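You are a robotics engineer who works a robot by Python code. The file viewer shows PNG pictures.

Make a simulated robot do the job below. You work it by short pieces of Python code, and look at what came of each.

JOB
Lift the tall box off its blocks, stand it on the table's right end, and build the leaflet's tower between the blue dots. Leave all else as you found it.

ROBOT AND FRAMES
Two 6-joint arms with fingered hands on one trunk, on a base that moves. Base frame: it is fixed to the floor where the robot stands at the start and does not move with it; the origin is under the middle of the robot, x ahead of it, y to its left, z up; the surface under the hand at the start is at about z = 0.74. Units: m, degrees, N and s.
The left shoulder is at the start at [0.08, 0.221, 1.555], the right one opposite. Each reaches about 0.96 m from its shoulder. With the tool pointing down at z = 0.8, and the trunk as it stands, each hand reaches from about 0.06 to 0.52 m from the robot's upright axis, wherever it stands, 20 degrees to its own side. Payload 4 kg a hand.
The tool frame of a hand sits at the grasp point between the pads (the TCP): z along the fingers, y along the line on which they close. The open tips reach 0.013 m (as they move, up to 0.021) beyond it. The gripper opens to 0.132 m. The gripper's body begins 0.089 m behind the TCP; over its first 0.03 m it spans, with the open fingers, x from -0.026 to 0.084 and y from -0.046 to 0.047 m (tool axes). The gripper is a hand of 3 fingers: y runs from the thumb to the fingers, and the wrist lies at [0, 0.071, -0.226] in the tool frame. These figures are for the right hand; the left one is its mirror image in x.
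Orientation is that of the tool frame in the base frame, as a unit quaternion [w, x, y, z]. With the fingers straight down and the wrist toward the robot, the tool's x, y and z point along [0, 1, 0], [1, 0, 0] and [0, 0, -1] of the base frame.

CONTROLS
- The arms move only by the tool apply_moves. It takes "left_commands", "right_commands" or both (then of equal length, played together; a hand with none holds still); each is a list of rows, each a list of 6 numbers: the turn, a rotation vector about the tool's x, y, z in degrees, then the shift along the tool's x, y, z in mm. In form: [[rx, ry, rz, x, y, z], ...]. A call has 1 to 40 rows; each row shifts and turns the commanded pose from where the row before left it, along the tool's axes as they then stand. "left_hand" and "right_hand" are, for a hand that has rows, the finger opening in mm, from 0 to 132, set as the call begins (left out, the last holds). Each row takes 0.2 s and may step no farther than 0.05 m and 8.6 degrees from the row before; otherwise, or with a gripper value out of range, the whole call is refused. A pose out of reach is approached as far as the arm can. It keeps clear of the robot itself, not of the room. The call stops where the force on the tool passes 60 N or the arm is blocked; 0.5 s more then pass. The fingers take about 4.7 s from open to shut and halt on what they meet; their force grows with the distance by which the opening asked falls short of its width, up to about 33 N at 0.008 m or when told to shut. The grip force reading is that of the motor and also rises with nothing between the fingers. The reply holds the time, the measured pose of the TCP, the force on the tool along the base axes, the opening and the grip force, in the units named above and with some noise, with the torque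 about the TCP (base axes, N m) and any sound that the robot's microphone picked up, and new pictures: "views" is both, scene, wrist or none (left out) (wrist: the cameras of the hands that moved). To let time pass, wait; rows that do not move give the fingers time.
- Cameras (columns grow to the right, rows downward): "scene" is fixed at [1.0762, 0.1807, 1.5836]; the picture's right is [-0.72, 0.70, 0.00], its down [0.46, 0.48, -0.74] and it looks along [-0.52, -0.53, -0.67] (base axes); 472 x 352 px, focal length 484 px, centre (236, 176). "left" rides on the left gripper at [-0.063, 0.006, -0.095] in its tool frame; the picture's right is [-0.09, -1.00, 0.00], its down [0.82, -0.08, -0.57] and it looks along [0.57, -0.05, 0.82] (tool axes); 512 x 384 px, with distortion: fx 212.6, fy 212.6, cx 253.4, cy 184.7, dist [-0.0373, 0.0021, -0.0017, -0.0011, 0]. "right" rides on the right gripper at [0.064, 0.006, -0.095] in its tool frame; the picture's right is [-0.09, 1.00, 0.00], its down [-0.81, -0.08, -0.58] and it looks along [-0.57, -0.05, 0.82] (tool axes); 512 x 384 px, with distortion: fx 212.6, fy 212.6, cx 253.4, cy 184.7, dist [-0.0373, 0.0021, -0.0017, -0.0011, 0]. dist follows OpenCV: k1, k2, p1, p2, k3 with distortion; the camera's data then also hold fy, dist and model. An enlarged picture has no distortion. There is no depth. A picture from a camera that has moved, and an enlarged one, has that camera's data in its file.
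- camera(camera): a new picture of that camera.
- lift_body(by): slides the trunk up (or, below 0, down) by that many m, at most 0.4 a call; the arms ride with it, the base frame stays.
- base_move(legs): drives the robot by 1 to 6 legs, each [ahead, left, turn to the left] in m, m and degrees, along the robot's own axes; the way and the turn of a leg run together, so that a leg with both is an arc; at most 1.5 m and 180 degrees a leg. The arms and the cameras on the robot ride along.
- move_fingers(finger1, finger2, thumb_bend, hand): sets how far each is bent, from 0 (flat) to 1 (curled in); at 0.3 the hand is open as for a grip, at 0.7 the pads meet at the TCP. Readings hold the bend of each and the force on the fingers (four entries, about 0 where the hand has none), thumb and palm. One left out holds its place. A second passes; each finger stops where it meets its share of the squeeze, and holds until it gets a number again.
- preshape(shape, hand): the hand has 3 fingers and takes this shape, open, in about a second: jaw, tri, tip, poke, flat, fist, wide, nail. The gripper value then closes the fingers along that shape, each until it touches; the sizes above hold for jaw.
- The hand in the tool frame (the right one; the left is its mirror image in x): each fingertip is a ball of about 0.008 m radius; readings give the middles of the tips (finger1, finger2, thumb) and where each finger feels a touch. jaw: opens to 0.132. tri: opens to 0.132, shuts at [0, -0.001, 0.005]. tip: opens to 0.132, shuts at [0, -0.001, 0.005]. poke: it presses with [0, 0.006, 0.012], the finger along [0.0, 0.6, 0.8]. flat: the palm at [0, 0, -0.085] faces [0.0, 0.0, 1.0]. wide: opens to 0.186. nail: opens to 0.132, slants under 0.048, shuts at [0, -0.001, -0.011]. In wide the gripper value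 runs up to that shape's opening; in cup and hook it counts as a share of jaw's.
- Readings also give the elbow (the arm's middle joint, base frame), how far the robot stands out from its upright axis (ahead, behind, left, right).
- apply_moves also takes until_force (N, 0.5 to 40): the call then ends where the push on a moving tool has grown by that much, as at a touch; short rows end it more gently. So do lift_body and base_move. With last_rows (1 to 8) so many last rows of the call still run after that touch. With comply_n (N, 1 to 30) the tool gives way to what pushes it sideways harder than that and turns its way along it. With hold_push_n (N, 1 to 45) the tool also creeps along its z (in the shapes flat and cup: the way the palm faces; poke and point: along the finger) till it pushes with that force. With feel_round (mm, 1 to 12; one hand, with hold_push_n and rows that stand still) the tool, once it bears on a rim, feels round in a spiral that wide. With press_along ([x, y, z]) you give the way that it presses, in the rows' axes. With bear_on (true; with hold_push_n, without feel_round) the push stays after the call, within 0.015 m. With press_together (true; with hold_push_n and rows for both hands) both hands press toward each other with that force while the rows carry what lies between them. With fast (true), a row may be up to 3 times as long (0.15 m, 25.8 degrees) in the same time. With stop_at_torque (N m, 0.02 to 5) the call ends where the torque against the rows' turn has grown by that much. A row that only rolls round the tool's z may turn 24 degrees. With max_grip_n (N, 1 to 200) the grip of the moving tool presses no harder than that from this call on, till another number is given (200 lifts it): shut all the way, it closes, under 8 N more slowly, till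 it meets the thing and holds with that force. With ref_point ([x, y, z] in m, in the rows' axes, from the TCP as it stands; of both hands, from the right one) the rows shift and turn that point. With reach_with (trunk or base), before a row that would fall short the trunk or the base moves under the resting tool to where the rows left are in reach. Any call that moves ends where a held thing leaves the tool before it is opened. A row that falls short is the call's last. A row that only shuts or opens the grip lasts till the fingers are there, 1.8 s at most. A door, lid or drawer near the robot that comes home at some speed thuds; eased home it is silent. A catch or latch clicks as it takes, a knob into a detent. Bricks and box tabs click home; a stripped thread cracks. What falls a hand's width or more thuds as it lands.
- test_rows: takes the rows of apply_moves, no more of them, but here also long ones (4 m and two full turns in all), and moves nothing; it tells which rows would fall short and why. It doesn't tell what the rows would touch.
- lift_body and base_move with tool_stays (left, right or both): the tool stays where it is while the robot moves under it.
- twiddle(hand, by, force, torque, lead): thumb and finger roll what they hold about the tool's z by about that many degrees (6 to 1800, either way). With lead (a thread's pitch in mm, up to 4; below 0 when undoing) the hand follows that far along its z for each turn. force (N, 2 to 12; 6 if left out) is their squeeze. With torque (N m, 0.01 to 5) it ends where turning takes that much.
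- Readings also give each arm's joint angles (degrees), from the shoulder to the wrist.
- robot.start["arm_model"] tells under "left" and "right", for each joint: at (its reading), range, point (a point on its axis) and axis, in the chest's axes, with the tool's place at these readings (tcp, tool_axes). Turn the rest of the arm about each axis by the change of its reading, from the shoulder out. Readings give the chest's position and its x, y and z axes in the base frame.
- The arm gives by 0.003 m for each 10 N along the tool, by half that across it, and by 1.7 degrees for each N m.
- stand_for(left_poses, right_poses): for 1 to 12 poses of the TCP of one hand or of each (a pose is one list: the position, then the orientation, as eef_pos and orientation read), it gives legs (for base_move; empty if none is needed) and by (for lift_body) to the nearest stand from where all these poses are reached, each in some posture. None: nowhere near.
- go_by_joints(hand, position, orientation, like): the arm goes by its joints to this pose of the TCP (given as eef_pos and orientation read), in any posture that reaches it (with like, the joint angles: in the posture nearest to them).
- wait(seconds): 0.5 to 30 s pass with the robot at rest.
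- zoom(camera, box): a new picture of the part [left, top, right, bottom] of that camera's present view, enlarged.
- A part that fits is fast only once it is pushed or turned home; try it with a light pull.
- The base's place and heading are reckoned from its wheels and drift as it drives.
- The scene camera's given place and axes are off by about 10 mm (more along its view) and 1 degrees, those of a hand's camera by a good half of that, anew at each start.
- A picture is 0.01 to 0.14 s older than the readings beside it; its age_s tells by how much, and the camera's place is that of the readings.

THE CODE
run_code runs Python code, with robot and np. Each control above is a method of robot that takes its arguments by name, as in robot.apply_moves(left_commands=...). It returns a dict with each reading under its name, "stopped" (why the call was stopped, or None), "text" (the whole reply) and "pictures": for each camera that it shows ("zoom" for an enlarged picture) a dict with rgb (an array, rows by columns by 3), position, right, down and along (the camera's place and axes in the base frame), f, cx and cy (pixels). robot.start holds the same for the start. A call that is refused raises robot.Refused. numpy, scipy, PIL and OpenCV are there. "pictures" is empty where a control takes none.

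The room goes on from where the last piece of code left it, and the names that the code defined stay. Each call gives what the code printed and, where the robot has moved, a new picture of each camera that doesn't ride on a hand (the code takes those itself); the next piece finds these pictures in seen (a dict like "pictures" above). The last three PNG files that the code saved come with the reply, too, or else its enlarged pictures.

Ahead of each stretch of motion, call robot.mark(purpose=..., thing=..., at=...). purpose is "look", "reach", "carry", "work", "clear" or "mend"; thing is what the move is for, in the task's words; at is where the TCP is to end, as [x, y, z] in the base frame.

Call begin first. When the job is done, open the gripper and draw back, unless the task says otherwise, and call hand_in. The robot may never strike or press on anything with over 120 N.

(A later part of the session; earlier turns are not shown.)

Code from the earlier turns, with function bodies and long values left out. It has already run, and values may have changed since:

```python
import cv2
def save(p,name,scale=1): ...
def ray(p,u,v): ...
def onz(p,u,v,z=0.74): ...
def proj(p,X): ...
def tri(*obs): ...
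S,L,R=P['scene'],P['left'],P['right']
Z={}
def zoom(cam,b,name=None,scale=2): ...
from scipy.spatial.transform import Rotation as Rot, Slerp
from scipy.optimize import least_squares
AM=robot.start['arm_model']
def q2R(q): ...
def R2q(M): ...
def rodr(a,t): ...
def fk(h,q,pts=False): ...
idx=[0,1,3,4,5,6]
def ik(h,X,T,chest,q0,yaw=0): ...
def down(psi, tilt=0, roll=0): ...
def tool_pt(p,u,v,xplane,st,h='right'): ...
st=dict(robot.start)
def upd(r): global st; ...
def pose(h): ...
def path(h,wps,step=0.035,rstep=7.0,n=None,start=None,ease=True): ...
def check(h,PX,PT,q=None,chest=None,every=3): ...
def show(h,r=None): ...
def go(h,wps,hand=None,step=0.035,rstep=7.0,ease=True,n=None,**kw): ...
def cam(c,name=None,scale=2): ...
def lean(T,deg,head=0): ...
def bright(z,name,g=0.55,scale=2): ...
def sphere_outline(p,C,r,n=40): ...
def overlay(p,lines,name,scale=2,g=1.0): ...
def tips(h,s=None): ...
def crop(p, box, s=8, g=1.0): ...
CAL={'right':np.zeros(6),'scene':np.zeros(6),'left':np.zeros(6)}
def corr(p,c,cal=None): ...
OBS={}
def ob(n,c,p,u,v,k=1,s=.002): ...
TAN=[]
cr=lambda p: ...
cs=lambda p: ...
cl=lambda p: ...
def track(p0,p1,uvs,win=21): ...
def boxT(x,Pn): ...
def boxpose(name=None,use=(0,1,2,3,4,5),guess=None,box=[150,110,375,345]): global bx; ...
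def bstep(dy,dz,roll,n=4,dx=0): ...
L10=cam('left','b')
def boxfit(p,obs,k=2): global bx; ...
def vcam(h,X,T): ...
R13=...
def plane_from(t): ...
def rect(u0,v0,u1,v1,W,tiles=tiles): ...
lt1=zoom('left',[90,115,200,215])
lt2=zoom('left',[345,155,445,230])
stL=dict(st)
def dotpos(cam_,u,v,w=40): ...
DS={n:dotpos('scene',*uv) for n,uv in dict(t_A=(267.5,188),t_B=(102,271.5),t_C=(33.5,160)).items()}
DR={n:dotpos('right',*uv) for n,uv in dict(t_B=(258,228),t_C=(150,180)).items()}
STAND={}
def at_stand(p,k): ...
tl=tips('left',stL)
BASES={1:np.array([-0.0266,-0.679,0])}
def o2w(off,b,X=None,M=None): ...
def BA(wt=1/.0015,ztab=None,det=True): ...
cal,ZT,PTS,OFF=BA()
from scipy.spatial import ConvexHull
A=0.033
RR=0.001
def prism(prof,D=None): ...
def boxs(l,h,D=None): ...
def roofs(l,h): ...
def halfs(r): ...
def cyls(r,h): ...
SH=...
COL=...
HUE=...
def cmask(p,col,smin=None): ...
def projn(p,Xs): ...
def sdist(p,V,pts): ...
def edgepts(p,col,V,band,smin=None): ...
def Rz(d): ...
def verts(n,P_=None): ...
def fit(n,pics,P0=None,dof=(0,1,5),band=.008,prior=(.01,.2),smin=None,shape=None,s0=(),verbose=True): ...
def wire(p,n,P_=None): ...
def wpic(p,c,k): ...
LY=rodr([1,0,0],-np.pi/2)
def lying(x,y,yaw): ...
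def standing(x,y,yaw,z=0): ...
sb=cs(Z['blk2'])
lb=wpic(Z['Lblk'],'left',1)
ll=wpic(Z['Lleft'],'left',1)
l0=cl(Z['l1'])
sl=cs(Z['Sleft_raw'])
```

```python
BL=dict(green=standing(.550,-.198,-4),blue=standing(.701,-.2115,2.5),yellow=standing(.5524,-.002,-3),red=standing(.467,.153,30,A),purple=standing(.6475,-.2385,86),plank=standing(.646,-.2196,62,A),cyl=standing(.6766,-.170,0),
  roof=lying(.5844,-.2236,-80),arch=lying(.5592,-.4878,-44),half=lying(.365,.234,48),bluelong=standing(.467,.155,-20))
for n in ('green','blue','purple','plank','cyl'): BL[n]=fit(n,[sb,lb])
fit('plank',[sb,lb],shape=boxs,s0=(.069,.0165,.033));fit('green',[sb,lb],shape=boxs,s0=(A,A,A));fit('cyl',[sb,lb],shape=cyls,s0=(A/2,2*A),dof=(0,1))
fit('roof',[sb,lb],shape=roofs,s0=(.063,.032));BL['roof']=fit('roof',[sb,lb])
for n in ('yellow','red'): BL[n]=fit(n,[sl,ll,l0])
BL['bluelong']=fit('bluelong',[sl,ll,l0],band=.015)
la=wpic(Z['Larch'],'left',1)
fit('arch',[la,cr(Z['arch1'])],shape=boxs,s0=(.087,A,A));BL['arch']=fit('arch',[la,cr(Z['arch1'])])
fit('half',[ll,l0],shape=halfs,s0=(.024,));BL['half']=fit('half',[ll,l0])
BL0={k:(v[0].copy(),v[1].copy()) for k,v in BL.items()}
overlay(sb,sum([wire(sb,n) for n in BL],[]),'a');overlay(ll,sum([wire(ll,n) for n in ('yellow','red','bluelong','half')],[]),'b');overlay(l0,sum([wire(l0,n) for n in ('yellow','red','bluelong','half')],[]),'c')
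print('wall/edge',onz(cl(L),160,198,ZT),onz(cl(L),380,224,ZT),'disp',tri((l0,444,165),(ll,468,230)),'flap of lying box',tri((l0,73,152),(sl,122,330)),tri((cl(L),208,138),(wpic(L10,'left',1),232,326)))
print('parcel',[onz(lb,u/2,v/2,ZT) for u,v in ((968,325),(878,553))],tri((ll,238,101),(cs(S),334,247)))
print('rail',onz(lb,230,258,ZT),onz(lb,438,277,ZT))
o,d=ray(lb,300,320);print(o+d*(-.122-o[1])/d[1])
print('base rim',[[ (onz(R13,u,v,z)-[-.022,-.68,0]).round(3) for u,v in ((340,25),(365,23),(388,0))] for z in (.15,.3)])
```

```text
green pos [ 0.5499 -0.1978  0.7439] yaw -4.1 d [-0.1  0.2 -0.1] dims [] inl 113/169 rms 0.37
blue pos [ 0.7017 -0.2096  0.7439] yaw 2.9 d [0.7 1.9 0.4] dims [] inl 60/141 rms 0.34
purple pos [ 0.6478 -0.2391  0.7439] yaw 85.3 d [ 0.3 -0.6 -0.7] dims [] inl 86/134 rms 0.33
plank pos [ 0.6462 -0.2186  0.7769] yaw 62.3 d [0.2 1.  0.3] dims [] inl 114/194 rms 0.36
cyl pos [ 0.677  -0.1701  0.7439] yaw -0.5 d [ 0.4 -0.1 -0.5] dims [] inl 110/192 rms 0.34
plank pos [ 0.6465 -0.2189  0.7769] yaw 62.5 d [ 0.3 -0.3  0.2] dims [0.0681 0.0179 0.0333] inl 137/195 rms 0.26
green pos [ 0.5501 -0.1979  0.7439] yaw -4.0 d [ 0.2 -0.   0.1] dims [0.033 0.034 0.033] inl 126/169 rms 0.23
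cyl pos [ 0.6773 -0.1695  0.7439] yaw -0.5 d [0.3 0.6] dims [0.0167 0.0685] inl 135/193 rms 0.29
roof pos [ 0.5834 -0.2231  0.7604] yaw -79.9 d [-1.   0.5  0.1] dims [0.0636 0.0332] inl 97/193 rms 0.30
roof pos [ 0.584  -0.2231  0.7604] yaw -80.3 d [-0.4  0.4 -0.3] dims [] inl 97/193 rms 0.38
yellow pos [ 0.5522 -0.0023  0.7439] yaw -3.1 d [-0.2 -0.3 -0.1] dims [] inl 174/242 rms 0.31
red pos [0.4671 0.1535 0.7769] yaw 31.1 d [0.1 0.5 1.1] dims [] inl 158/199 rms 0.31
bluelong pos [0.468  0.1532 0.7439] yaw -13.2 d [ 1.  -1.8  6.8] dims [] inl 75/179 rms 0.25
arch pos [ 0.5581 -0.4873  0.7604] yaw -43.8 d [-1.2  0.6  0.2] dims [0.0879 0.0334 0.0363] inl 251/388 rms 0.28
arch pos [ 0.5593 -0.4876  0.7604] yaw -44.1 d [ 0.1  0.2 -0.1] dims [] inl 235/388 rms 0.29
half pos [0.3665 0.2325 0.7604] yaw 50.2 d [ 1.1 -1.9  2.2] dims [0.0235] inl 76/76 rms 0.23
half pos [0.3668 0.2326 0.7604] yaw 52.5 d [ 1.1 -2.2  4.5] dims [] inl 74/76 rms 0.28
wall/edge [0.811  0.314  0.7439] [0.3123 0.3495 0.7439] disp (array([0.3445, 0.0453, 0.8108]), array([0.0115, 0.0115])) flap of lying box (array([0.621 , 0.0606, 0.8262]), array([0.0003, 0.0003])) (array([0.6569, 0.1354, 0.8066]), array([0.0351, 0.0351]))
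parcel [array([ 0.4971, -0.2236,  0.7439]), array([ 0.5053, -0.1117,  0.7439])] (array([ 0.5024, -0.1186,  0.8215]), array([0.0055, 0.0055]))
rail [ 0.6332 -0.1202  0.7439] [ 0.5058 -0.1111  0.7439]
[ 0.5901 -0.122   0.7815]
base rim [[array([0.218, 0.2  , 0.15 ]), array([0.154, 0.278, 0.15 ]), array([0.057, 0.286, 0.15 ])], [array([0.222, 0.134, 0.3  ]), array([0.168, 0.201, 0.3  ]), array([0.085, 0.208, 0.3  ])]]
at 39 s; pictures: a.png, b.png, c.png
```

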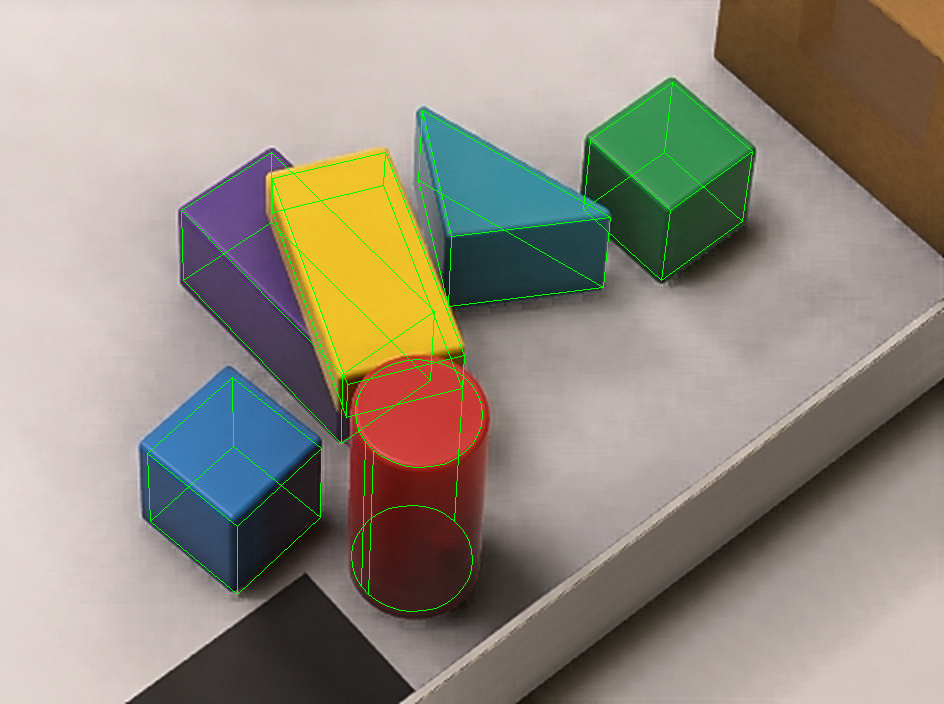

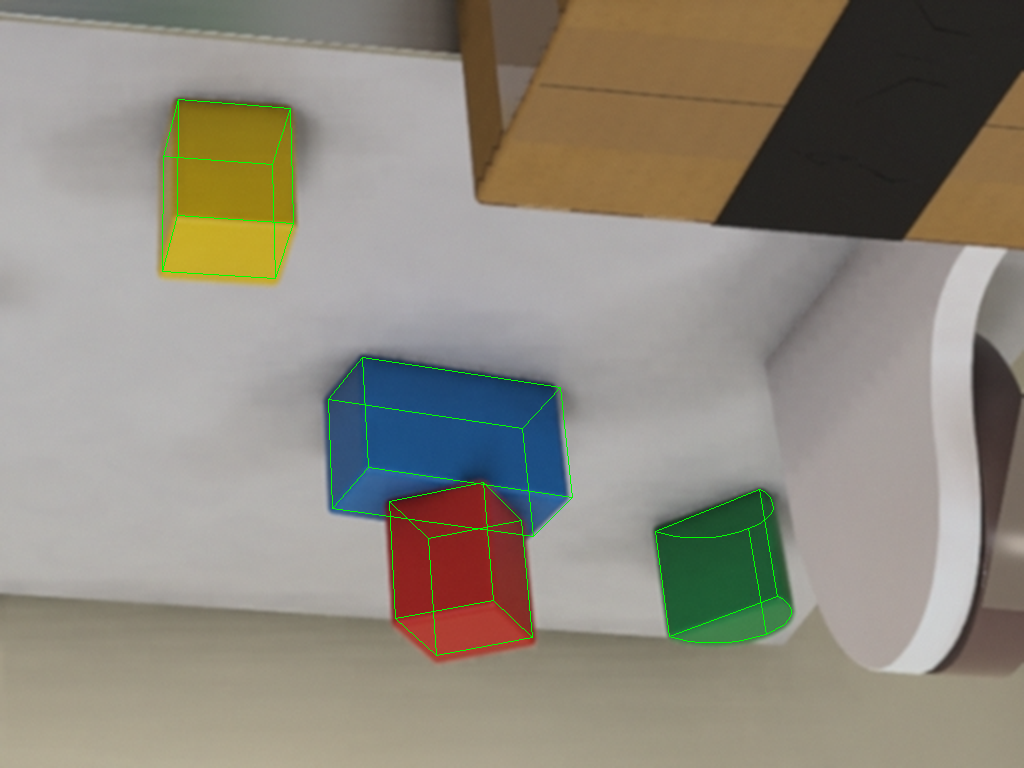

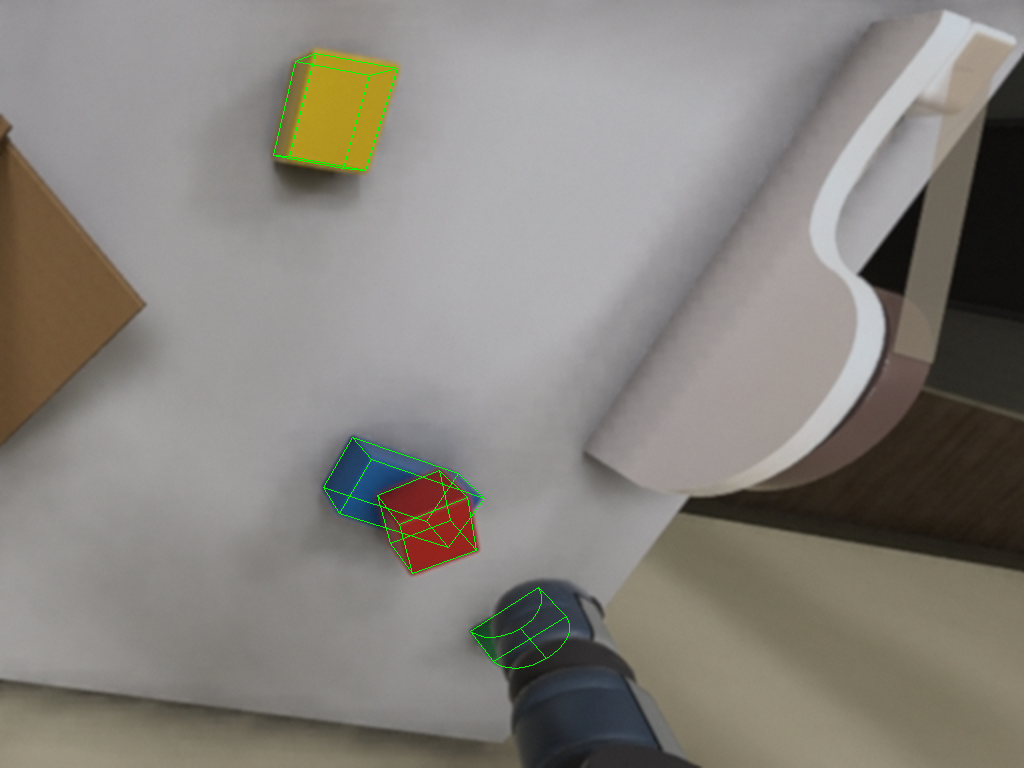

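```python
A=0.0338;RR=0.0015
SH=dict(bluelong=boxs(.068,A),purple=boxs(.068,A),green=boxs(A,A),yellow=boxs(A,A),red=boxs(A,A),blue=boxs(A,A),cyl=cyls(A/2,2*A),arch=boxs(.088,A),plank=boxs(.068,A/2),roof=roofs(.064,.033),half=halfs(.024))
AI={}
for h in ('left','right'):
    X,T,J=fk(h,np.zeros(7),True);m=AM[h]
    ax=[];M=np.eye(3)
    for i in range(7):
        a=np.array(m['axis'][i]);ax.append(M@a)
        if np.linalg.norm(a)>.5: M=M@rodr(a/np.linalg.norm(a),np.radians(-m['at'][i]))
    AI[h]=dict(X=X,T=T,J=J,ax=np.array(ax));print(h,np.array(J)[[1,3,4,5]].round(3),np.array(ax).round(2),T.T@(J[5]-X))
def aik(h,X,T,chest,yaw=0,flip=False):
    a=AI[h];C=Rz(yaw);Xc=C.T@(np.array(X)+[0,0,.004]-chest);Tc=C.T@T;J=a['J'];sg=a['ax']
    W=Xc+Tc@(a['T'].T@(J[5]-a['X']));d=W-J[1];az=np.arctan2(d[1],d[0]);r=np.hypot(*d[:2]);D=np.hypot(r,d[2])
    u=J[3]-J[1];f=J[5]-J[3];l1=np.hypot(u[0],u[2]);l2=np.hypot(f[0],f[2]);a1=np.arctan2(u[2],u[0]);a2=np.arctan2(f[2],f[0])
    c=(D*D-l1*l1-l2*l2)/(2*l1*l2);b=np.arccos(np.clip(c,-1,1))
    t1=np.arctan2(d[2],r)-np.arctan2(l2*np.sin(b),l1+l2*np.cos(b));q2=t1-a1;q4=b-(a2-a1)
    M=rodr([0,0,1],az)@rodr([0,-1,0],q2+q4);Wm=M.T@Tc@a['T'].T
    e=Rot.from_matrix(Wm).as_euler('ZYZ',degrees=True)
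    if flip: e=np.array([e[0]+180,-e[1],e[2]+180])
    q=np.array([np.degrees(az)*np.sign(sg[0,2]),np.degrees(q2),0,np.degrees(q4),e[0]*np.sign(sg[4,2]),e[1]*np.sign(sg[5,1]),e[2]*np.sign(sg[6,2])]);q=(q+180)%360-180
    rg=np.array(AM[h]['range']);mg=np.minimum(q-rg[:,0],rg[:,1]-q)[idx].min()
    E=J[1]+rodr([0,0,1],az)@rodr([0,-1,0],q2)@u;F0=E+M@(J[4]-J[3])
    return q,mg,l1+l2-D,[chest+C@p-[0,0,.004] for p in (J[1],E,F0,W)]
for h in ('left','right'): print(aik(h,*pose(h),np.array(st['chest position']))[:3],st[h+'_joint angles'])
```

```text
left [[ 0.074  0.222  0.   ]
 [ 0.114  0.222 -0.375]
 [ 0.076  0.222 -0.484]
 [ 0.077  0.222 -0.717]] [[-0.  0.  1.]
 [ 0. -1.  0.]
 [ 0.  0.  0.]
 [ 0. -1.  0.]
 [-0.  0.  1.]
 [ 0. -1.  0.]
 [-0.  0.  1.]] [-0.      0.0707 -0.2256]
right [[ 0.074 -0.219  0.001]
 [ 0.114 -0.22  -0.374]
 [ 0.076 -0.22  -0.484]
 [ 0.077 -0.22  -0.716]] [[ 0. -0. -1.]
 [-0. -1.  0.]
 [ 0.  0.  0.]
 [-0. -1.  0.]
 [ 0. -0. -1.]
 [-0. -1.  0.]
 [ 0. -0. -1.]] [ 0.      0.0706 -0.2257]
(array([ -13.0334,   52.3916,    0.    ,   19.5139,    8.7022, -111.4512,
         12.9919]), np.float64(3.5487670239752447), np.float64(0.0014998444006204537)) [-12.7, 48.4, 0.0, 27.3, 8.9, -114.8, 13.5]
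(array([ -17.9517,  -34.5973,    0.    ,  145.5807,  -32.0171,  -82.4576,
       -110.4923]), np.float64(1.4192555171408685), np.float64(0.4346157665985118)) [-19.7, -35.4, 0.0, 145.3, -32.6, -82.2, -108.7]
at 39 s; pictures: none, as the robot has not moved
```

```python
from scipy.spatial import cKDTree
def quad(a,b,c,n=.01):
    a,b,c=map(np.array,(a,b,c));return np.array([a+(b-a)*s+(c-a)*t for s in np.linspace(0,1,int(np.linalg.norm(b-a)/n)+2) for t in np.linspace(0,1,int(np.linalg.norm(c-a)/n)+2)])
OB=dict(stand=np.r_[quad([.27,-.432,.744],[.43,-.432,1.003],[.258,-.865,.744]),quad([.42,-.52,.98],[.465,-.52,.744],[.42,-.521,.98]),quad([.41,-.78,.98],[.455,-.78,.744],[.41,-.781,.98])],
 parcel=np.r_[quad([.497,-.225,.815],[.505,-.11,.815],[.32,-.213,.815]),quad([.497,-.225,.815],[.505,-.11,.815],[.497,-.225,.744])],
 rail=quad([.09,-.083,.782],[1.1,-.154,.782],[.09,-.083,.744]),
 lbox=np.r_[quad([.667,.013,.83],[.79,.125,.83],[.85,-.14,.83]),quad([.667,.013,.83],[.621,.061,.83],[.667,.013,.744])],
 disp=quad([.369,.127,.85],[.352,-.08,.85],[.30,.13,.85]),clamp=quad([.25,-.13,.88],[.33,-.13,.88],[.25,-.13,.78]),
 wall=quad([-.3,.392,.744],[1.0,.30,.744],[-.3,.392,1.6],.02),rolls=quad([.79,-.39,.84],[.91,-.39,.84],[.79,-.27,.84]),
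 box=quad([.42,-.96,.955],[.66,-.975,.955],[.41,-1.13,.955]),ties=quad([.87,-.47,.78],[.98,-.47,.78],[.83,-.8,.78]))
OBn=sum([[k]*len(v) for k,v in OB.items()],[]);KD=cKDTree(np.vstack(list(OB.values())))
def spheres(h,X,T,J):
    s=1 if h=='right' else -1;Sh,E,F0,W=J
    P_=[Sh+(E-Sh)*t for t in (.5,.75,1)]+[F0+(W-F0)*t for t in (-.2,0,.2,.4,.6,.8,1)]+[X+T@v for v in ([0,.035,-.18],[0,.02,-.115],[0,-.02,-.115],[s*.07,.006,-.105],[-s*.035,0,-.12])]
    return np.array(P_),np.array([.06,.06,.065,.05,.05,.048,.048,.05,.055,.068,.045,.03,.03,.024,.016])
def clear(h,X,T,J):
    P_,r=spheres(h,np.array(X),T,J);d,i=KD.query(P_);k=(d-r).argmin();return min((d-r)[k],(P_[:,2]-r-ZT).min()),OBn[i[k]]
def score(h,X,T,chest,yaw):
    q,mg,rs,J=aik(h,X,T,chest,yaw);c,nm=clear(h,X,T,J)
    return min(mg/8,rs/.015,c/.03),q,mg,rs,c,nm
TW=dict(bluelong=(-.0345,0,0),purple=(.0345,0,0),cyl=(-.0315,0,A),green=(.0315,0,A),yellow=(.0315,0,2*A),arch=(0,0,3*A),plank=(0,0,4*A),roof=(0,0,4.5*A),red=(-.0175,-.037,0),blue=(.0175,-.037,0),half=(0,-.037,A))
def tasks(C,phi):
    W=lambda n,dz:np.r_[C,ZT]+Rz(phi+90)@np.array(TW[n])+[0,0,dz];B=lambda n,dz:BL[n][0]+[0,0,dz];t={}
    for n in ('purple','green','yellow','roof'): t['put '+n]=[(W(n,.024),down(phi+k),k) for k in (0,180)]
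    t['put bluelong']=[(W('bluelong',.024),down(phi+k),k) for k in (0,90,180,270)]
    t['put arch']=[(W('arch',.02),lean(down(phi+k),a,phi+s),(k,a,s)) for k in (90,270) for a in (70,) for s in (0,180)]
    t['put pair']=[(W('half',-.012),lean(down(phi+k),20,phi+180),k) for k in (90,270)]
    t['put half']=[(W('half',.017),lean(down(phi+k),18,phi+180),k) for k in (90,270)]
    for n,ps,dz in (('plank',(152,-28),.015),('purple',(175,-5),.028),('green',(86,-94),.024),('cyl',(90,135,180,-135,-90),.05),('yellow',(-3,87,177,-93),.024),('red',(31,121,-149,-59),.024),('bluelong',(77,-103,167,-13),.024),('blue',(3,93,183,-87),.024),('half',(142,-38),.024),('roof',(10,-170),.024)):
        t['get '+n]=[(B(n,dz),down(k),k) for k in ps]
    t['get arch']=[(np.array([.571,-.475,.765]),lean(down(k),20,226),k) for k in (-44,136)]
    return t
def evalstand(h,t,b,zc,yaw,verbose=False,only=None):
    chest=np.array([b[0]+.008,b[1],zc]);w=9
    for n,alts in t.items():
        if only and not only(n): continue
        rs=[(score(h,X,T,chest,yaw),k) for X,T,k in alts];best=max(rs,key=lambda a:a[0][0]);w=min(w,best[0][0])
        if verbose: print('  ',n,[(k,round(s[0],1)) for s,k in rs],best[0][1].round(0),'rs %.3f c %.3f %s'%best[0][3:])
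        elif w<-1: break
    return w
import time;t0=time.time()
for C,phi in (((.68,-.57),176),((.63,-.60),176),((.63,-.60),135),((.63,-.60),86),((.63,-.60),110),((.62,-.58),86)):
    t=tasks(C,phi);res=[]
    for bx_ in (-.02,.05,.12):
        for by in (-.3,-.4,-.5,-.6):
            for zc in (1.3,1.37,1.44,1.51):
                res.append((round(evalstand('left',t,(bx_,by),zc,0),2),bx_,by,zc))
    res.sort(reverse=True);print(C,phi,[max([r for r in res if r[1]==b]) for b in (-.02,.05,.12)])
print(time.time()-t0)
```

```text
(0.68, -0.57) 176 [(np.float64(-1.01), -0.02, -0.6, 1.44), (np.float64(-1.0), 0.05, -0.6, 1.51), (np.float64(-0.82), 0.12, -0.3, 1.3)]
(0.63, -0.6) 176 [(np.float64(-1.16), -0.02, -0.5, 1.3), (np.float64(-1.03), 0.05, -0.5, 1.3), (np.float64(-1.05), 0.12, -0.5, 1.3)]
(0.63, -0.6) 135 [(np.float64(-0.95), -0.02, -0.4, 1.3), (np.float64(-0.61), 0.05, -0.5, 1.44), (np.float64(0.02), 0.12, -0.5, 1.51)]
(0.63, -0.6) 86 [(np.float64(-1.01), -0.02, -0.5, 1.3), (np.float64(-0.59), 0.05, -0.5, 1.37), (np.float64(-0.21), 0.12, -0.5, 1.51)]
(0.63, -0.6) 110 [(np.float64(-0.99), -0.02, -0.5, 1.37), (np.float64(-0.38), 0.05, -0.5, 1.44), (np.float64(-0.13), 0.12, -0.5, 1.51)]
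(0.62, -0.58) 86 [(np.float64(-0.83), -0.02, -0.4, 1.3), (np.float64(-0.73), 0.05, -0.4, 1.3), (np.float64(-0.17), 0.12, -0.4, 1.44)]
1.2304718494415283
at 39 s; pictures: none, as the robot has not moved
```

```python
for h,C,phi,b,zc in (('left',(.63,-.60),110,(.10,-.45),1.42),('right',(.63,-.60),110,(.10,-.15),1.42),('right',(.66,-.58),176,(.10,-.2),1.42),('left',(.63,-.60),110,(.10,-.15),1.42)):
    print(h,C,phi,b,zc);evalstand(h,tasks(C,phi),b,zc,0,True)
```

```text
-135.] rs 0.192 c 0.016 stand
   put bluelong [(0, np.float64(-1.0)), (90, np.float64(-1.1)), (180, np.float64(0.2)), (270, np.float64(0.2))] [ 29.  42.   0.  24.  25. -98.  37.] rs 0.004 c 0.059 stand
   put arch [((90, 70, 0), np.float64(-5.1)), ((90, 70, 180), np.float64(-1.0)), ((270, 70, 0), np.float64(-9.0)), ((270, 70, 180), np.float64(0.4))] [   1.   12.    0.   64.  -70. -106.    6.] rs 0.073 c 0.013 stand
   put pair [(90, np.float64(-1.0)), (270, np.float64(-1.1))] [ 23.  -1.   0.  86.  21. -45. 120.] rs 0.145 c -0.031 stand
   put half [(90, np.float64(-1.2)), (270, np.float64(-0.9))] [  13.   18.    0.   68.  -36. -111.  -32.] rs 0.084 c -0.026 stand
   get plank [(152, np.float64(3.6)), (-28, np.float64(0.3))] [ -25.    9.    0.   81.  -34.  -67. -120.] rs 0.126 c 0.109 stand
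   get purple [(175, np.float64(2.9)), (-5, np.float64(0.1))] [ -19.    6.    0.   82.  -20.  -52. -149.] rs 0.129 c 0.088 stand
   get green [(86, np.float64(0.7)), (-94, np.float64(1.8))] [-16.  -1.   0.  89.  39. -76. 104.] rs 0.155 c 0.055 parcel
   get cyl [(90, np.float64(2.0)), (135, np.float64(3.4)), (180, np.float64(3.0)), (-135, np.float64(2.6)), (-90, np.float64(2.6))] [-29.  21.   0.  65. -40. -77. -99.] rs 0.075 c 0.101 rail
   get yellow [(-3, np.float64(0.7)), (87, np.float64(0.5)), (177, np.float64(1.8)), (-93, np.float64(1.4))] [ -51.   16.    0.   68.  -36.  -63. -115.] rs 0.084 c 0.055 parcel
   get red [(31, np.float64(-2.9)), (121, np.float64(-1.6)), (-149, np.float64(2.5)), (-59, np.float64(2.4))] [ -65.   26.    0.   59.  -27.  -53. -135.] rs 0.058 c 0.076 disp
   get bluelong [(77, np.float64(-4.4)), (-103, np.float64(2.2)), (167, np.float64(0.2)), (-13, np.float64(-1.9))] [-59.  26.   0.  53.  17. -41. 153.] rs 0.045 c 0.067 disp
   get blue [(3, np.float64(-1.5)), (93, np.float64(1.0)), (183, np.float64(1.8)), (-87, np.float64(1.5))] [ -19.   16.    0.   68.  -15.  -46. -157.] rs 0.085 c 0.071 rolls
   get half [(142, np.float64(-3.5)), (-38, np.float64(-0.7))] [-67.  50.   0.  12.  46. -60.  82.] rs -0.010 c 0.034 wall
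   get roof [(10, np.float64(-1.2)), (-170, np.float64(0.9))] [ -22.   -4.    0.   95.  -10.  -52. -165.] rs 0.179 c 0.078 parcel
   get arch [(-44, np.float64(-0.8)), (136, np.float64(0.5))] [   0.    2.    0.   83.  -43.  -70. -134.] rs 0.132 c 0.015 stand
right (0.66, -0.58) 176 (0.1, -0.2) 1.42
   put purple [(0, np.float64(-1.3)), (180, np.float64(0.1))] [  20.   44.    0.   21.  -11. -104.  -15.] rs 0.002 c 0.076 stand
   put green [(0, np.float64(-0.9)), (180, np.float64(-0.1))] [  20.   37.    0.   41.  -11. -116.  -17.] rs 0.022 c 0.046 stand
   put yellow [(0, np.float64(-0.4)), (180, np.float64(-1.0))] [ 25.  10.   0.  88.  15. -60. 156.] rs 0.151 c -0.013 stand
   put roof [(0, np.float64(0.7)), (180, np.float64(-3.1))] [ 21.  10.   0. 101.  11. -73. 164.] rs 0.208 c 0.020 stand
   put bluelong [(0, np.float64(-1.2)), (90, np.float64(-0.5)), (180, np.float64(0.5)), (270, np.float64(-1.0))] [  13.   36.    0.   35.   -6. -111.  -10.] rs 0.014 c 0.042 stand
   put arch [((90, 70, 0), np.float64(-9.8)), ((90, 70, 180), np.float64(-1.4)), ((270, 70, 0), np.float64(-8.4)), ((270, 70, 180), np.float64(-1.4))] [ 40.  -5.   0.  84.  77. -75.   6.] rs 0.138 c -0.041 stand
   put pair [(90, np.float64(-1.5)), (270, np.float64(-1.5))] [ 13.   0.   0.  85. -41. -66. -80.] rs 0.142 c -0.044 stand
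   put half [(90, np.float64(-1.3)), (270, np.float64(-1.3))] [ 31.   7.   0.  82.  43. -95.  57.] rs 0.129 c -0.040 stand
   get plank [(152, np.float64(2.8)), (-28, np.float64(0.8))] [ -30.   13.    0.   76.  -36.  -69. -115.] rs 0.109 c 0.085 stand
   get purple [(175, np.float64(2.1)), (-5, np.float64(0.6))] [ -25.    9.    0.   78.  -24.  -53. -141.] rs 0.116 c 0.064 stand
   get green [(86, np.float64(0.5)), (-94, np.float64(1.8))] [-23.   2.   0.  86.  37. -71. 110.] rs 0.144 c 0.055 parcel
   get cyl [(90, np.float64(0.7)), (135, np.float64(3.4)), (180, np.float64(2.9)), (-135, np.float64(2.2)), (-90, np.float64(1.9))] [-34.  26.   0.  57. -40. -78. -94.] rs 0.054 c 0.101 rail
   get yellow [(-3, np.float64(-1.1)), (87, np.float64(-1.7)), (177, np.float64(1.8)), (-93, np.float64(1.4))] [ -55.   24.    0.   57.  -38.  -62. -109.] rs 0.053 c 0.055 parcel
   get red [(31, np.float64(-5.4)), (121, np.float64(-4.2)), (-149, np.float64(1.4)), (-59, np.float64(0.1))] [ -67.   37.    0.   40.  -32.  -47. -128.] rs 0.021 c 0.076 disp
   get bluelong [(77, np.float64(-7.0)), (-103, np.float64(0.7)), (167, np.float64(-2.4)), (-13, np.float64(-4.2))] [-62.  38.   0.  31.  19. -32. 152.] rs 0.010 c 0.067 disp
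   get blue [(3, np.float64(-2.4)), (93, np.float64(-0.2)), (183, np.float64(2.2)), (-87, np.float64(1.5))] [ -25.   19.    0.   63.  -19.  -46. -149.] rs 0.071 c 0.067 stand
   get half [(142, np.float64(-6.3)), (-38, np.float64(-3.3))] [-68.  52.   0.  12.  45. -60.  84.] rs -0.049 c 0.034 wall
   get roof [(10, np.float64(-0.9)), (-170, np.float64(2.0))] [ -29.   -0.    0.   91.  -15.  -53. -156.] rs 0.165 c 0.078 parcel
   get arch [(-44, np.float64(-0.8)), (136, np.float64(-0.1))] [  -7.    3.    0.   82.  -44.  -75. -128.] rs 0.130 c -0.002 stand
left (0.63, -0.6) 110 (0.1, -0.15) 1.42
   put purple [(0, np.float64(-8.2)), (180, np.float64(-16.4))] [-58.  54.   0.  12.  17. -28. 155.] rs -0.123 c 0.042 stand
   put green [(0, np.float64(-7.2)), (180, np.float64(-15.5))] [-57.  56.   0.  12.  17. -30. 156.] rs -0.108 c 0.062 stand
   put yellow [(0, np.float64(-6.1)), (180, np.float64(-14.6))] [-57.  58.   0.  12.  16. -32. 157.] rs -0.092 c 0.083 stand
   put roof [(0, np.float64(-4.4)), (180, np.float64(-13.1))] [-55.  64.   0.  12.  16. -38. 156.] rs -0.066 c 0.156 stand
   put bluelong [(0, np.float64(-9.3)), (90, np.float64(-12.2)), (180, np.float64(-17.3)), (270, np.float64(-14.5))] [-52.  55.   0.  12.  23. -30. 146.] rs -0.139 c 0.089 stand
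   put arch [((90, 70, 0), np.float64(-25.9)), ((90, 70, 180), np.float64(-2.1)), ((270, 70, 0), np.float64(-27.5)), ((270, 70, 180), np.float64(-4.5))] [ -58.   45.    0.   12. -116.  -33.   25.] rs -0.032 c 0.011 stand
   put pair [(90, np.float64(-5.9)), (270, np.float64(-8.1))] [-60.  51.   0.  12. -51. -49. -63.] rs -0.089 c 0.003 stand
   put half [(90, np.float64(-5.3)), (270, np.float64(-7.5))] [-60.  53.   0.  12. -49. -52. -67.] rs -0.079 c 0.023 stand
   get plank [(152, np.float64(-0.2)), (-28, np.float64(-1.0))] [ -33.   15.    0.   73.   -4.  -48. -174.] rs 0.099 c 0.095 rail
   get purple [(175, np.float64(2.7)), (-5, np.float64(-2.0))] [ -38.   20.    0.   63.  -27.  -51. -136.] rs 0.069 c 0.082 rail
   get green [(86, np.float64(1.8)), (-94, np.float64(0.9))] [-28.   7.   0.  80.  38. -72. 107.] rs 0.123 c 0.055 parcel
   get cyl [(90, np.float64(2.8)), (135, np.float64(2.3)), (180, np.float64(2.8)), (-135, np.float64(3.1)), (-90, np.float64(0.9))] [-33.  25.   0.  58. -40. -78. -95.] rs 0.057 c 0.093 rail
   get yellow [(-3, np.float64(-1.3)), (87, np.float64(1.2)), (177, np.float64(0.7)), (-93, np.float64(1.9))] [ -22.    2.    0.   86.  -38. -100.  -74.] rs 0.143 c 0.066 lbox
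   get red [(31, np.float64(-2.2)), (121, np.float64(1.9)), (-149, np.float64(2.1)), (-59, np.float64(0.6))] [  11.  -24.    0.  115.  -16.  -54. -155.] rs 0.269 c 0.076 disp
   get bluelong [(77, np.float64(0.3)), (-103, np.float64(0.9)), (167, np.float64(2.0)), (-13, np.float64(-1.2))] [ 24. -22.   0. 108.  28. -56. 133.] rs 0.236 c 0.061 disp
   get blue [(3, np.float64(-3.7)), (93, np.float64(1.4)), (183, np.float64(2.3)), (-87, np.float64(-2.5))] [ -32.   27.    0.   51.  -30.  -48. -130.] rs 0.042 c 0.068 rail
   get half [(142, np.float64(0.2)), (-38, np.float64(1.1))] [  26.  -17.    0.  107.  -37. -106.  -70.] rs 0.235 c 0.036 disp
   get roof [(10, np.float64(0.7)), (-170, np.float64(2.5))] [ -43.   11.    0.   77.  -34.  -66. -119.] rs 0.113 c 0.074 parcel
   get arch [(-44, np.float64(-8.8)), (136, np.float64(-1.0))] [-49.  47.   0.  12.  37. -21. 162.] rs -0.015 c 0.072 stand
at 39 s; pictures: none, as the robot has not moved
```

```python
t0=time.time()
for C in ((.63,-.60),(.66,-.58),(.68,-.57)):
  for phi in (176,160,140,125,110,86):
    t=tasks(C,phi);res=[]
    for bx_ in (.10,.15,.20):
        for by in (-.3,-.36,-.42,-.48,-.55):
            for zc in (1.38,1.43,1.48,1.53):
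                res.append((float(round(evalstand('left',t,(bx_,by),zc,0,only=lambda n:'arch' not in n and n!='get half'),2)),bx_,by,zc))
    print(C,phi,[max([r for r in res if r[1]==b]) for b in (.10,.15,.20)])
print(time.time()-t0)
```

```text
(0.63, -0.6) 176 [(-0.03, 0.1, -0.48, 1.48), (-0.29, 0.15, -0.55, 1.53), (0.13, 0.2, -0.48, 1.53)]
(0.63, -0.6) 160 [(-0.28, 0.1, -0.36, 1.38), (-0.0, 0.15, -0.36, 1.43), (0.2, 0.2, -0.3, 1.38)]
(0.63, -0.6) 140 [(-0.18, 0.1, -0.36, 1.43), (0.01, 0.15, -0.3, 1.38), (0.78, 0.2, -0.36, 1.48)]
(0.63, -0.6) 125 [(-0.02, 0.1, -0.48, 1.48), (0.55, 0.15, -0.48, 1.53), (0.44, 0.2, -0.48, 1.53)]
(0.63, -0.6) 110 [(0.06, 0.1, -0.48, 1.48), (0.37, 0.15, -0.55, 1.53), (0.59, 0.2, -0.36, 1.48)]
(0.63, -0.6) 86 [(-0.16, 0.1, -0.55, 1.43), (0.54, 0.15, -0.55, 1.48), (0.91, 0.2, -0.36, 1.43)]
(0.66, -0.58) 176 [(-0.25, 0.1, -0.48, 1.48), (0.32, 0.15, -0.55, 1.53), (0.29, 0.2, -0.36, 1.43)]
(0.66, -0.58) 160 [(0.23, 0.1, -0.36, 1.38), (0.46, 0.15, -0.42, 1.48), (0.55, 0.2, -0.36, 1.43)]
(0.66, -0.58) 140 [(-0.1, 0.1, -0.55, 1.48), (0.43, 0.15, -0.3, 1.38), (0.58, 0.2, -0.36, 1.48)]
(0.66, -0.58) 125 [(0.15, 0.1, -0.48, 1.48), (0.72, 0.15, -0.55, 1.53), (0.5, 0.2, -0.55, 1.53)]
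(0.66, -0.58) 110 [(0.17, 0.1, -0.36, 1.38), (0.47, 0.15, -0.36, 1.43), (0.98, 0.2, -0.36, 1.43)]
(0.66, -0.58) 86 [(0.0, 0.1, -0.48, 1.43), (0.56, 0.15, -0.36, 1.38), (1.06, 0.2, -0.36, 1.43)]
(0.68, -0.57) 176 [(-0.05, 0.1, -0.55, 1.48), (0.75, 0.15, -0.55, 1.53), (0.65, 0.2, -0.36, 1.43)]
(0.68, -0.57) 160 [(0.16, 0.1, -0.36, 1.38), (0.46, 0.15, -0.55, 1.53), (0.87, 0.2, -0.36, 1.43)]
(0.68, -0.57) 140 [(0.07, 0.1, -0.55, 1.48), (0.84, 0.15, -0.55, 1.53), (0.25, 0.2, -0.3, 1.43)]
(0.68, -0.57) 125 [(0.29, 0.1, -0.36, 1.38), (0.63, 0.15, -0.55, 1.53), (0.76, 0.2, -0.55, 1.53)]
(0.68, -0.57) 110 [(-0.1, 0.1, -0.48, 1.43), (0.56, 0.15, -0.36, 1.38), (1.16, 0.2, -0.36, 1.43)]
(0.68, -0.57) 86 [(0.02, 0.1, -0.55, 1.48), (0.56, 0.15, -0.36, 1.38), (0.93, 0.2, -0.36, 1.38)]
8.815090894699097
at 39 s; pictures: none, as the robot has not moved
```

```python
def table(h,t,b,zc):
    chest=np.array([b[0]+.008,b[1],zc])
    for n,alts in t.items():
        print(n,' | '.join('%s: %.1f q5-7 %d %d %d rs %d c %d%s'%(k,s[0],*s[1][4:],s[3]*1000,s[4]*1000,s[5][0]) for X,T,k in alts for s in [score(h,X,T,chest,0)]))
t=tasks((.65,-.585),86)
Wt=lambda n,dz,C=(.65,-.585),phi=86:np.r_[C,ZT]+Rz(phi+90)@np.array(TW[n])+[0,0,dz]
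t['put arch']=[(Wt('arch',.02),lean(down(k),a,266),(k,a)) for k,a in ((-4,55),(-4,65),(176,45))]
t['get arch']=[(np.array([.571,-.475,.765]),lean(down(k),a,226),(k,a)) for k,a in ((136,35),(136,25),(-44,45))]
t['put red']=[(np.array([.736,-.209,.768]),down(k),k) for k in (93,-87)]
t['get pair']=[(np.array([.718,-.209,.768]),lean(down(183),20,273),0)]
t['tip half']=[(np.array([.36,.235,.775]),lean(down(k),a,hd),(k,a)) for k,a,hd in ((142,0,0),(142,15,52),(-38,0,0))]
t['get half']=[(np.array([.38,.222,.76]),lean(down(k),18,k+90),k) for k in (52,-128)]
t['tip roof']=[(np.array([.58,-.222,.775]),lean(down(k),a,10),(k,a)) for k,a in ((10,0),(10,12),(190,0))]
table('left',t,(.2,-.36),1.43);print()
table('left',t,(.17,-.42),1.43)
```

```text
put purple 0: 1.4 q5-7 34 -54 119 rs 56 c 42s | 180: -1.8 q5-7 -22 -94 -31 rs -27 c 78s
put green 0: 1.6 q5-7 32 -60 123 rs 76 c 48s | 180: -0.7 q5-7 -22 -96 -32 rs -10 c 97s
put yellow 0: 1.8 q5-7 31 -65 127 rs 96 c 54s | 180: 0.5 q5-7 -23 -106 -36 rs 7 c 86s
put roof 0: 2.8 q5-7 29 -76 131 rs 121 c 83s | 180: -0.6 q5-7 -27 -119 -46 rs 29 c 104s
put bluelong 0: 1.1 q5-7 40 -50 108 rs 16 c 84s | 90: 1.2 q5-7 -39 -49 -110 rs 17 c 36s | 180: -4.2 q5-7 -25 -94 -36 rs -63 c 104s | 270: -4.3 q5-7 24 -95 34 rs -64 c 104s
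put arch (-4, 55): 1.7 q5-7 59 -101 4 rs 41 c 97r | (-4, 65): 1.7 q5-7 65 -99 -8 rs 26 c 64r | (176, 45): 2.3 q5-7 2 -33 -125 rs 141 c 69s
put pair 90: 1.5 q5-7 -22 -40 -117 rs 86 c 44s | 270: 0.2 q5-7 34 -92 17 rs 3 c 99r
put half 90: 1.4 q5-7 -21 -47 -120 rs 105 c 41s | 270: 1.3 q5-7 34 -100 25 rs 19 c 114s
get plank 152: 2.0 q5-7 15 -52 155 rs 210 c 84c | -28: -1.6 q5-7 -10 -127 -16 rs 119 c 118r
get purple 175: 1.2 q5-7 -11 -48 -162 rs 191 c 81c | -5: -1.2 q5-7 6 -124 10 rs 100 c 104r
get green 86: 1.8 q5-7 39 -90 82 rs 209 c 54p | -94: 1.1 q5-7 -37 -101 -70 rs 198 c 34p
get cyl 90: 2.6 q5-7 40 -94 86 rs 153 c 85l | 135: 2.3 q5-7 31 -65 125 rs 187 c 70l | 180: -0.1 q5-7 -4 -51 -172 rs 200 c 83c | -135: 2.9 q5-7 -35 -71 -115 rs 181 c 87c | -90: 1.9 q5-7 -39 -99 -78 rs 145 c 99r
get yellow -3: -1.0 q5-7 -18 -122 -29 rs 154 c 60p | 87: 0.4 q5-7 32 -111 55 rs 169 c 35l | 177: 2.0 q5-7 29 -54 131 rs 224 c 59l | -93: 2.2 q5-7 -39 -76 -100 rs 208 c 66l
get red 31: -1.6 q5-7 -18 -127 -28 rs 148 c 75w | 121: 0.1 q5-7 34 -114 62 rs 168 c 58w | -149: 2.5 q5-7 24 -58 140 rs 230 c 75d | -59: 1.5 q5-7 -38 -81 -103 rs 209 c 46d
get bluelong 77: -1.1 q5-7 12 -123 19 rs 123 c 46w | -103: 0.9 q5-7 -20 -50 -147 rs 205 c 27d | 167: 2.0 q5-7 40 -82 93 rs 177 c 61d | -13: 1.1 q5-7 -35 -105 -64 rs 148 c 61d
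get blue 3: -0.6 q5-7 8 -119 12 rs 63 c 61r | 93: 1.9 q5-7 40 -84 89 rs 121 c 55r | 183: 1.6 q5-7 -13 -48 -159 rs 160 c 68r | -87: 2.0 q5-7 -37 -98 -69 rs 99 c 75r
get half 52: -0.5 q5-7 -23 -118 -8 rs 103 c 34w | -128: 1.6 q5-7 40 -63 136 rs 151 c 47w
get roof 10: -1.4 q5-7 16 -126 26 rs 158 c 77p | -170: 2.5 q5-7 -25 -55 -138 rs 234 c 74p
get arch (136, 35): 1.4 q5-7 48 -50 157 rs 110 c 42c | (136, 25): 0.8 q5-7 34 -47 165 rs 130 c 62c | (-44, 45): -0.4 q5-7 23 -105 -35 rs -5 c 35r
put red 93: 1.7 q5-7 40 -83 88 rs 96 c 49r | -87: 1.7 q5-7 -37 -96 -69 rs 75 c 49r
get pair 0: -0.9 q5-7 19 -43 -179 rs 147 c 39r
tip half (142, 0): 0.1 q5-7 33 -108 59 rs 125 c 2w | (142, 15): 1.5 q5-7 39 -102 47 rs 150 c 47d | (-38, 0): 1.1 q5-7 -39 -78 -100 rs 166 c 31d
tip roof (10, 0): -1.2 q5-7 16 -124 25 rs 154 c 68p | (10, 12): -0.0 q5-7 12 -115 26 rs 190 c 49p | (190, 0): 2.1 q5-7 -25 -53 -137 rs 228 c 64p

put purple 0: 0.6 q5-7 36 -60 113 rs 71 c 18s | 180: -0.1 q5-7 -25 -91 -35 rs -2 c 71s
put green 0: 0.8 q5-7 34 -65 117 rs 91 c 24s | 180: 1.1 q5-7 -26 -104 -42 rs 15 c 47s
put yellow 0: 1.1 q5-7 33 -70 121 rs 112 c 31s | 180: 0.4 q5-7 -28 -111 -46 rs 34 c 43s
put roof 0: 2.0 q5-7 32 -81 126 rs 136 c 58s | 180: -0.8 q5-7 -32 -121 -55 rs 55 c 72s
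put bluelong 0: 1.8 q5-7 40 -57 104 rs 28 c 55s | 90: 0.1 q5-7 -34 -50 -120 rs 38 c 4s | 180: -2.8 q5-7 -28 -91 -39 rs -41 c 102s | 270: -3.4 q5-7 21 -96 29 rs -50 c 104s
put arch (-4, 55): 1.0 q5-7 57 -107 0 rs 42 c 97r | (-4, 65): 1.1 q5-7 62 -105 -11 rs 24 c 64r | (176, 45): 1.7 q5-7 15 -35 -141 rs 150 c 51s
put pair 90: 0.8 q5-7 -13 -39 -130 rs 100 c 24s | 270: 0.7 q5-7 31 -98 14 rs 10 c 90s
put half 90: 0.7 q5-7 -14 -46 -131 rs 119 c 21s | 270: 1.1 q5-7 31 -105 20 rs 26 c 82s
get plank 152: 3.2 q5-7 22 -56 143 rs 194 c 94r | -28: -1.2 q5-7 -16 -124 -26 rs 106 c 118r
get purple 175: -0.8 q5-7 0 -47 -178 rs 181 c 81r | -5: -1.1 q5-7 0 -123 0 rs 86 c 104r
get green 86: 1.8 q5-7 38 -98 74 rs 188 c 54p | -94: 1.1 q5-7 -39 -93 -80 rs 193 c 34p
get cyl 90: 2.2 q5-7 39 -97 79 rs 124 c 85l | 135: 2.3 q5-7 35 -69 117 rs 162 c 70l | 180: -0.3 q5-7 3 -51 174 rs 181 c 84l | -135: 3.1 q5-7 -32 -65 -124 rs 167 c 93r | -90: 2.7 q5-7 -40 -93 -85 rs 131 c 99r
get yellow -3: -0.6 q5-7 -22 -119 -35 rs 119 c 60p | 87: 0.2 q5-7 30 -113 51 rs 129 c 35l | 177: 2.0 q5-7 31 -59 126 rs 192 c 59l | -93: 2.2 q5-7 -37 -70 -108 rs 182 c 66l
get red 31: -1.2 q5-7 -18 -124 -29 rs 99 c 75w | 121: 0.4 q5-7 34 -111 61 rs 119 c 58w | -149: 2.5 q5-7 24 -59 140 rs 189 c 75d | -59: 1.5 q5-7 -38 -79 -105 rs 166 c 46d
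get bluelong 77: -0.7 q5-7 11 -120 18 rs 75 c 46w | -103: 0.9 q5-7 -18 -50 -150 rs 167 c 27d | 167: 2.0 q5-7 40 -81 94 rs 134 c 61d | -13: 1.5 q5-7 -36 -102 -65 rs 104 c 61d
get blue 3: -0.3 q5-7 2 -117 4 rs 44 c 61r | 93: 1.9 q5-7 40 -88 82 rs 97 c 55r | 183: -0.1 q5-7 -4 -46 -172 rs 145 c 68r | -87: 2.5 q5-7 -39 -93 -75 rs 89 c 75r
get half 52: 0.0 q5-7 -22 -114 -6 rs 55 c 34w | -128: 1.6 q5-7 39 -60 139 rs 112 c 47w
get roof 10: -1.6 q5-7 9 -127 15 rs 142 c 77p | -170: 2.0 q5-7 -15 -50 -156 rs 227 c 74p
get arch (136, 35): 1.4 q5-7 51 -57 149 rs 110 c 42s | (136, 25): 2.1 q5-7 39 -53 154 rs 133 c 62s | (-44, 45): -0.3 q5-7 17 -107 -40 rs -5 c 35r
put red 93: 1.7 q5-7 40 -86 81 rs 72 c 49r | -87: 1.7 q5-7 -39 -90 -74 rs 64 c 49r
get pair 0: 0.4 q5-7 26 -46 169 rs 124 c 39r
tip half (142, 0): 0.1 q5-7 34 -104 60 rs 80 c 2w | (142, 15): 1.6 q5-7 40 -98 49 rs 110 c 47d | (-38, 0): 1.1 q5-7 -39 -77 -99 rs 121 c 31d
tip roof (10, 0): -1.4 q5-7 9 -126 14 rs 138 c 68p | (10, 12): -0.3 q5-7 6 -117 14 rs 177 c 49p | (190, 0): 2.0 q5-7 -15 -48 -155 rs 221 c 64p
at 39 s; pictures: none, as the robot has not moved
```

```python
ZC=(1.38,1.43,1.48,1.53,1.575)
def seq(C,phi):
    W=lambda n,dz:np.r_[C,ZT]+Rz(phi+90)@np.array(TW[n])+[0,0,dz];B=lambda n,dz:BL[n][0]+[0,0,dz];d=down
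    V=(phi,phi+180);U=(phi+90,phi-90);s=[]
    def pp(n,X1,p1,X2,p2): return [((X1,d(a)),(X2,d(b)),(a,b)) for a in p1 for b in p2]
    s.append(('red',pp('red',B('red',.024),(31,121,-149,-59),np.array([.736,-.209,.768]),(93,-87))))
    s.append(('bluelong',pp('',B('bluelong',.024),(77,-103),W('bluelong',.024),V)+pp('',B('bluelong',.024),(167,-13),W('bluelong',.024),U)))
    s.append(('plank0',pp('',B('plank',.015),(152,-28),np.array([.64,-.33,.76]),(130,80,-110,-160))))
    s.append(('purple',pp('',B('purple',.028),(175,-5),W('purple',.028),V)))
    s.append(('green',pp('',B('green',.024),(86,-94),W('green',.024),V+U)))
    s.append(('cyl',pp('',B('cyl',.05),(120,-120),W('cyl',.05),V)))
    s.append(('yellow',pp('',B('yellow',.024),(-3,87,177,-93),W('yellow',.024),V)))
    Xa=np.array([.571,-.475,.765])
    s.append(('arch',[((Xa,lean(d(136),a,226)),(W('arch',.02),lean(d(f-90),90-a,f+180)),(136,a,f)) for a in (30,) for f in V]+[((Xa,lean(d(-44),a,226)),(W('arch',.02),lean(d(f+90),90-a,f+180)),(-44,a,f)) for a in (30,45) for f in V]))
    s.append(('plank',pp('',np.array([.64,-.33,.76]),(130,80,-110,-160),W('plank',.015),V)))
    s.append(('roof',pp('',np.array([.567,-.226,.76]),(10,190),W('roof',.015),V)))
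    Xp=np.array([.718,-.209,.768])
    s.append(('pair',[((Xp,lean(d(k),20,k+90)),(W('half',-.012),lean(d(phi+90),20,phi+180)),k) for k in (183,3)]))
    s.append(('half',[((np.array([.38,.222,.76]),lean(d(k),18,k+90)),(W('half',.017),lean(d(phi+90),18,phi+180)),k) for k in (52,-128)]))
    return s
def dp(s,b,verbose=False):
    cur=[(0,13.,None,[])]
    for n,opts in s:
        cache={}
        def sc(P_,z):
            k=(P_[0].tobytes(),P_[1].tobytes(),z)
            if k not in cache: cache[k]=score('left',P_[0],P_[1],np.array([b[0]+.008,b[1],z]),0)
            return cache[k]
        pen=lambda x:0 if x>=1 else (8*(1-x) if x>0.3 else 30+10*(1-x))
        nxt=[]
        for P1,P2,lab in opts:
            mid=[]
            for z in ZC:
                s1=sc(P1,z)
                c=min(((c+max(0,abs(s1[1][6]-q7)-90)/43+(0 if zz in (None,z) else 2),i) for i,(c,q7,zz,h) in enumerate(cur)))
                mid.append((c[0]+pen(s1[0]),s1,z,cur[c[1]][3]))
            for z2 in ZC:
                s2=sc(P2,z2);c,i=min((c+max(0,abs(s1[1][6]-s2[1][6])-90)/43+(0 if z==z2 else 2),i) for i,(c,s1,z,h) in enumerate(mid))
                s1=mid[i][1];nxt.append((c+pen(s2[0]),s2[1][6],z2,mid[i][3]+['%s %s z %.2f q7 %d s %.1f -> z %.2f q7 %d s %.1f'%(n,lab,mid[i][2],s1[1][6],s1[0],z2,s2[1][6],s2[0])]))
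        nxt.sort(key=lambda a:a[0]);cur=nxt[:25]
    return cur[0][0],cur[0][3]
t0=time.time();RES=[]
for C in ((.65,-.585),):
  for phi in (55,70,86,110,140,176):
    s=seq(C,phi)
    for b in ((.12,-.36),(.12,-.46),(.2,-.3),(.2,-.38),(.2,-.46),(.2,-.54)):
        c,h=dp(s,b);RES.append((round(c,1),C,phi,b,h))
RES.sort(key=lambda a:a[0]);print(time.time()-t0)
for r in RES[:22]: print(r[:4])
for r in RES[:2]: print(r[:4]);print('\n'.join(r[4]))
```

```text
3.31415057182312
(np.float64(13.8), (0.65, -0.585), 55, (0.2, -0.54))
(np.float64(14.9), (0.65, -0.585), 70, (0.2, -0.54))
(np.float64(15.5), (0.65, -0.585), 86, (0.2, -0.38))
(np.float64(17.3), (0.65, -0.585), 55, (0.2, -0.46))
(np.float64(19.0), (0.65, -0.585), 110, (0.2, -0.38))
(np.float64(19.4), (0.65, -0.585), 86, (0.2, -0.46))
(np.float64(21.0), (0.65, -0.585), 110, (0.2, -0.46))
(np.float64(24.5), (0.65, -0.585), 86, (0.2, -0.54))
(np.float64(28.2), (0.65, -0.585), 86, (0.2, -0.3))
(np.float64(28.4), (0.65, -0.585), 70, (0.2, -0.46))
(np.float64(31.4), (0.65, -0.585), 110, (0.2, -0.3))
(np.float64(33.7), (0.65, -0.585), 86, (0.12, -0.46))
(np.float64(56.8), (0.65, -0.585), 110, (0.2, -0.54))
(np.float64(61.0), (0.65, -0.585), 55, (0.12, -0.46))
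(np.float64(61.4), (0.65, -0.585), 70, (0.2, -0.38))
(np.float64(65.8), (0.65, -0.585), 70, (0.2, -0.3))
(np.float64(71.4), (0.65, -0.585), 140, (0.2, -0.38))
(np.float64(72.6), (0.65, -0.585), 110, (0.12, -0.36))
(np.float64(74.4), (0.65, -0.585), 86, (0.12, -0.36))
(np.float64(76.4), (0.65, -0.585), 55, (0.2, -0.3))
(np.float64(77.9), (0.65, -0.585), 110, (0.12, -0.46))
(np.float64(88.6), (0.65, -0.585), 70, (0.12, -0.36))
(np.float64(13.8), (0.65, -0.585), 55, (0.2, -0.54))
red (-59, -87) z 1.48 q7 -107 s 1.5 -> z 1.48 q7 -80 s 1.7
bluelong (-103, 235) z 1.48 q7 -163 s 0.9 -> z 1.48 q7 -69 s 1.3
plank0 (-28, -110) z 1.53 q7 -35 s 1.5 -> z 1.53 q7 -79 s 1.5
purple (-5, 235) z 1.53 q7 -13 s 1.5 -> z 1.53 q7 -66 s 1.0
green (-94, 235) z 1.53 q7 -86 s 1.1 -> z 1.53 q7 -70 s 1.3
cyl (-120, 235) z 1.53 q7 -114 s 3.2 -> z 1.53 q7 -71 s 2.6
yellow (-3, 235) z 1.53 q7 -38 s 1.1 -> z 1.53 q7 -74 s 1.6
arch (-44, 30, 55) z 1.53 q7 -39 s 0.4 -> z 1.53 q7 136 s 1.7
plank (130, 55) z 1.53 q7 99 s 2.6 -> z 1.53 q7 82 s 2.7
roof (190, 55) z 1.53 q7 159 s 1.5 -> z 1.53 q7 84 s 2.4
pair 183 z 1.53 q7 130 s 1.3 -> z 1.53 q7 138 s 1.6
half -128 z 1.38 q7 136 s 1.6 -> z 1.53 q7 148 s 1.6
(np.float64(14.9), (0.65, -0.585), 70, (0.2, -0.54))
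red (-59, -87) z 1.43 q7 -113 s 1.5 -> z 1.43 q7 -87 s 1.7
bluelong (-13, 160) z 1.43 q7 -69 s 2.0 -> z 1.53 q7 -145 s 1.3
plank0 (-28, -110) z 1.53 q7 -35 s 1.5 -> z 1.53 q7 -79 s 1.5
purple (-5, 250) z 1.53 q7 -13 s 1.5 -> z 1.53 q7 -53 s 1.5
green (-94, 250) z 1.53 q7 -86 s 1.1 -> z 1.53 q7 -58 s 1.6
cyl (-120, 250) z 1.53 q7 -114 s 3.2 -> z 1.53 q7 -59 s 1.8
yellow (-3, 250) z 1.53 q7 -38 s 1.1 -> z 1.53 q7 -62 s 1.9
arch (-44, 30, 70) z 1.53 q7 -39 s 0.4 -> z 1.53 q7 144 s 2.1
plank (130, 70) z 1.53 q7 99 s 2.6 -> z 1.53 q7 94 s 2.6
roof (190, 70) z 1.53 q7 159 s 1.5 -> z 1.53 q7 96 s 2.7
pair 183 z 1.53 q7 130 s 1.3 -> z 1.53 q7 164 s 0.9
half -128 z 1.38 q7 136 s 1.6 -> z 1.57 q7 164 s 1.0
at 39 s; pictures: none, as the robot has not moved
```

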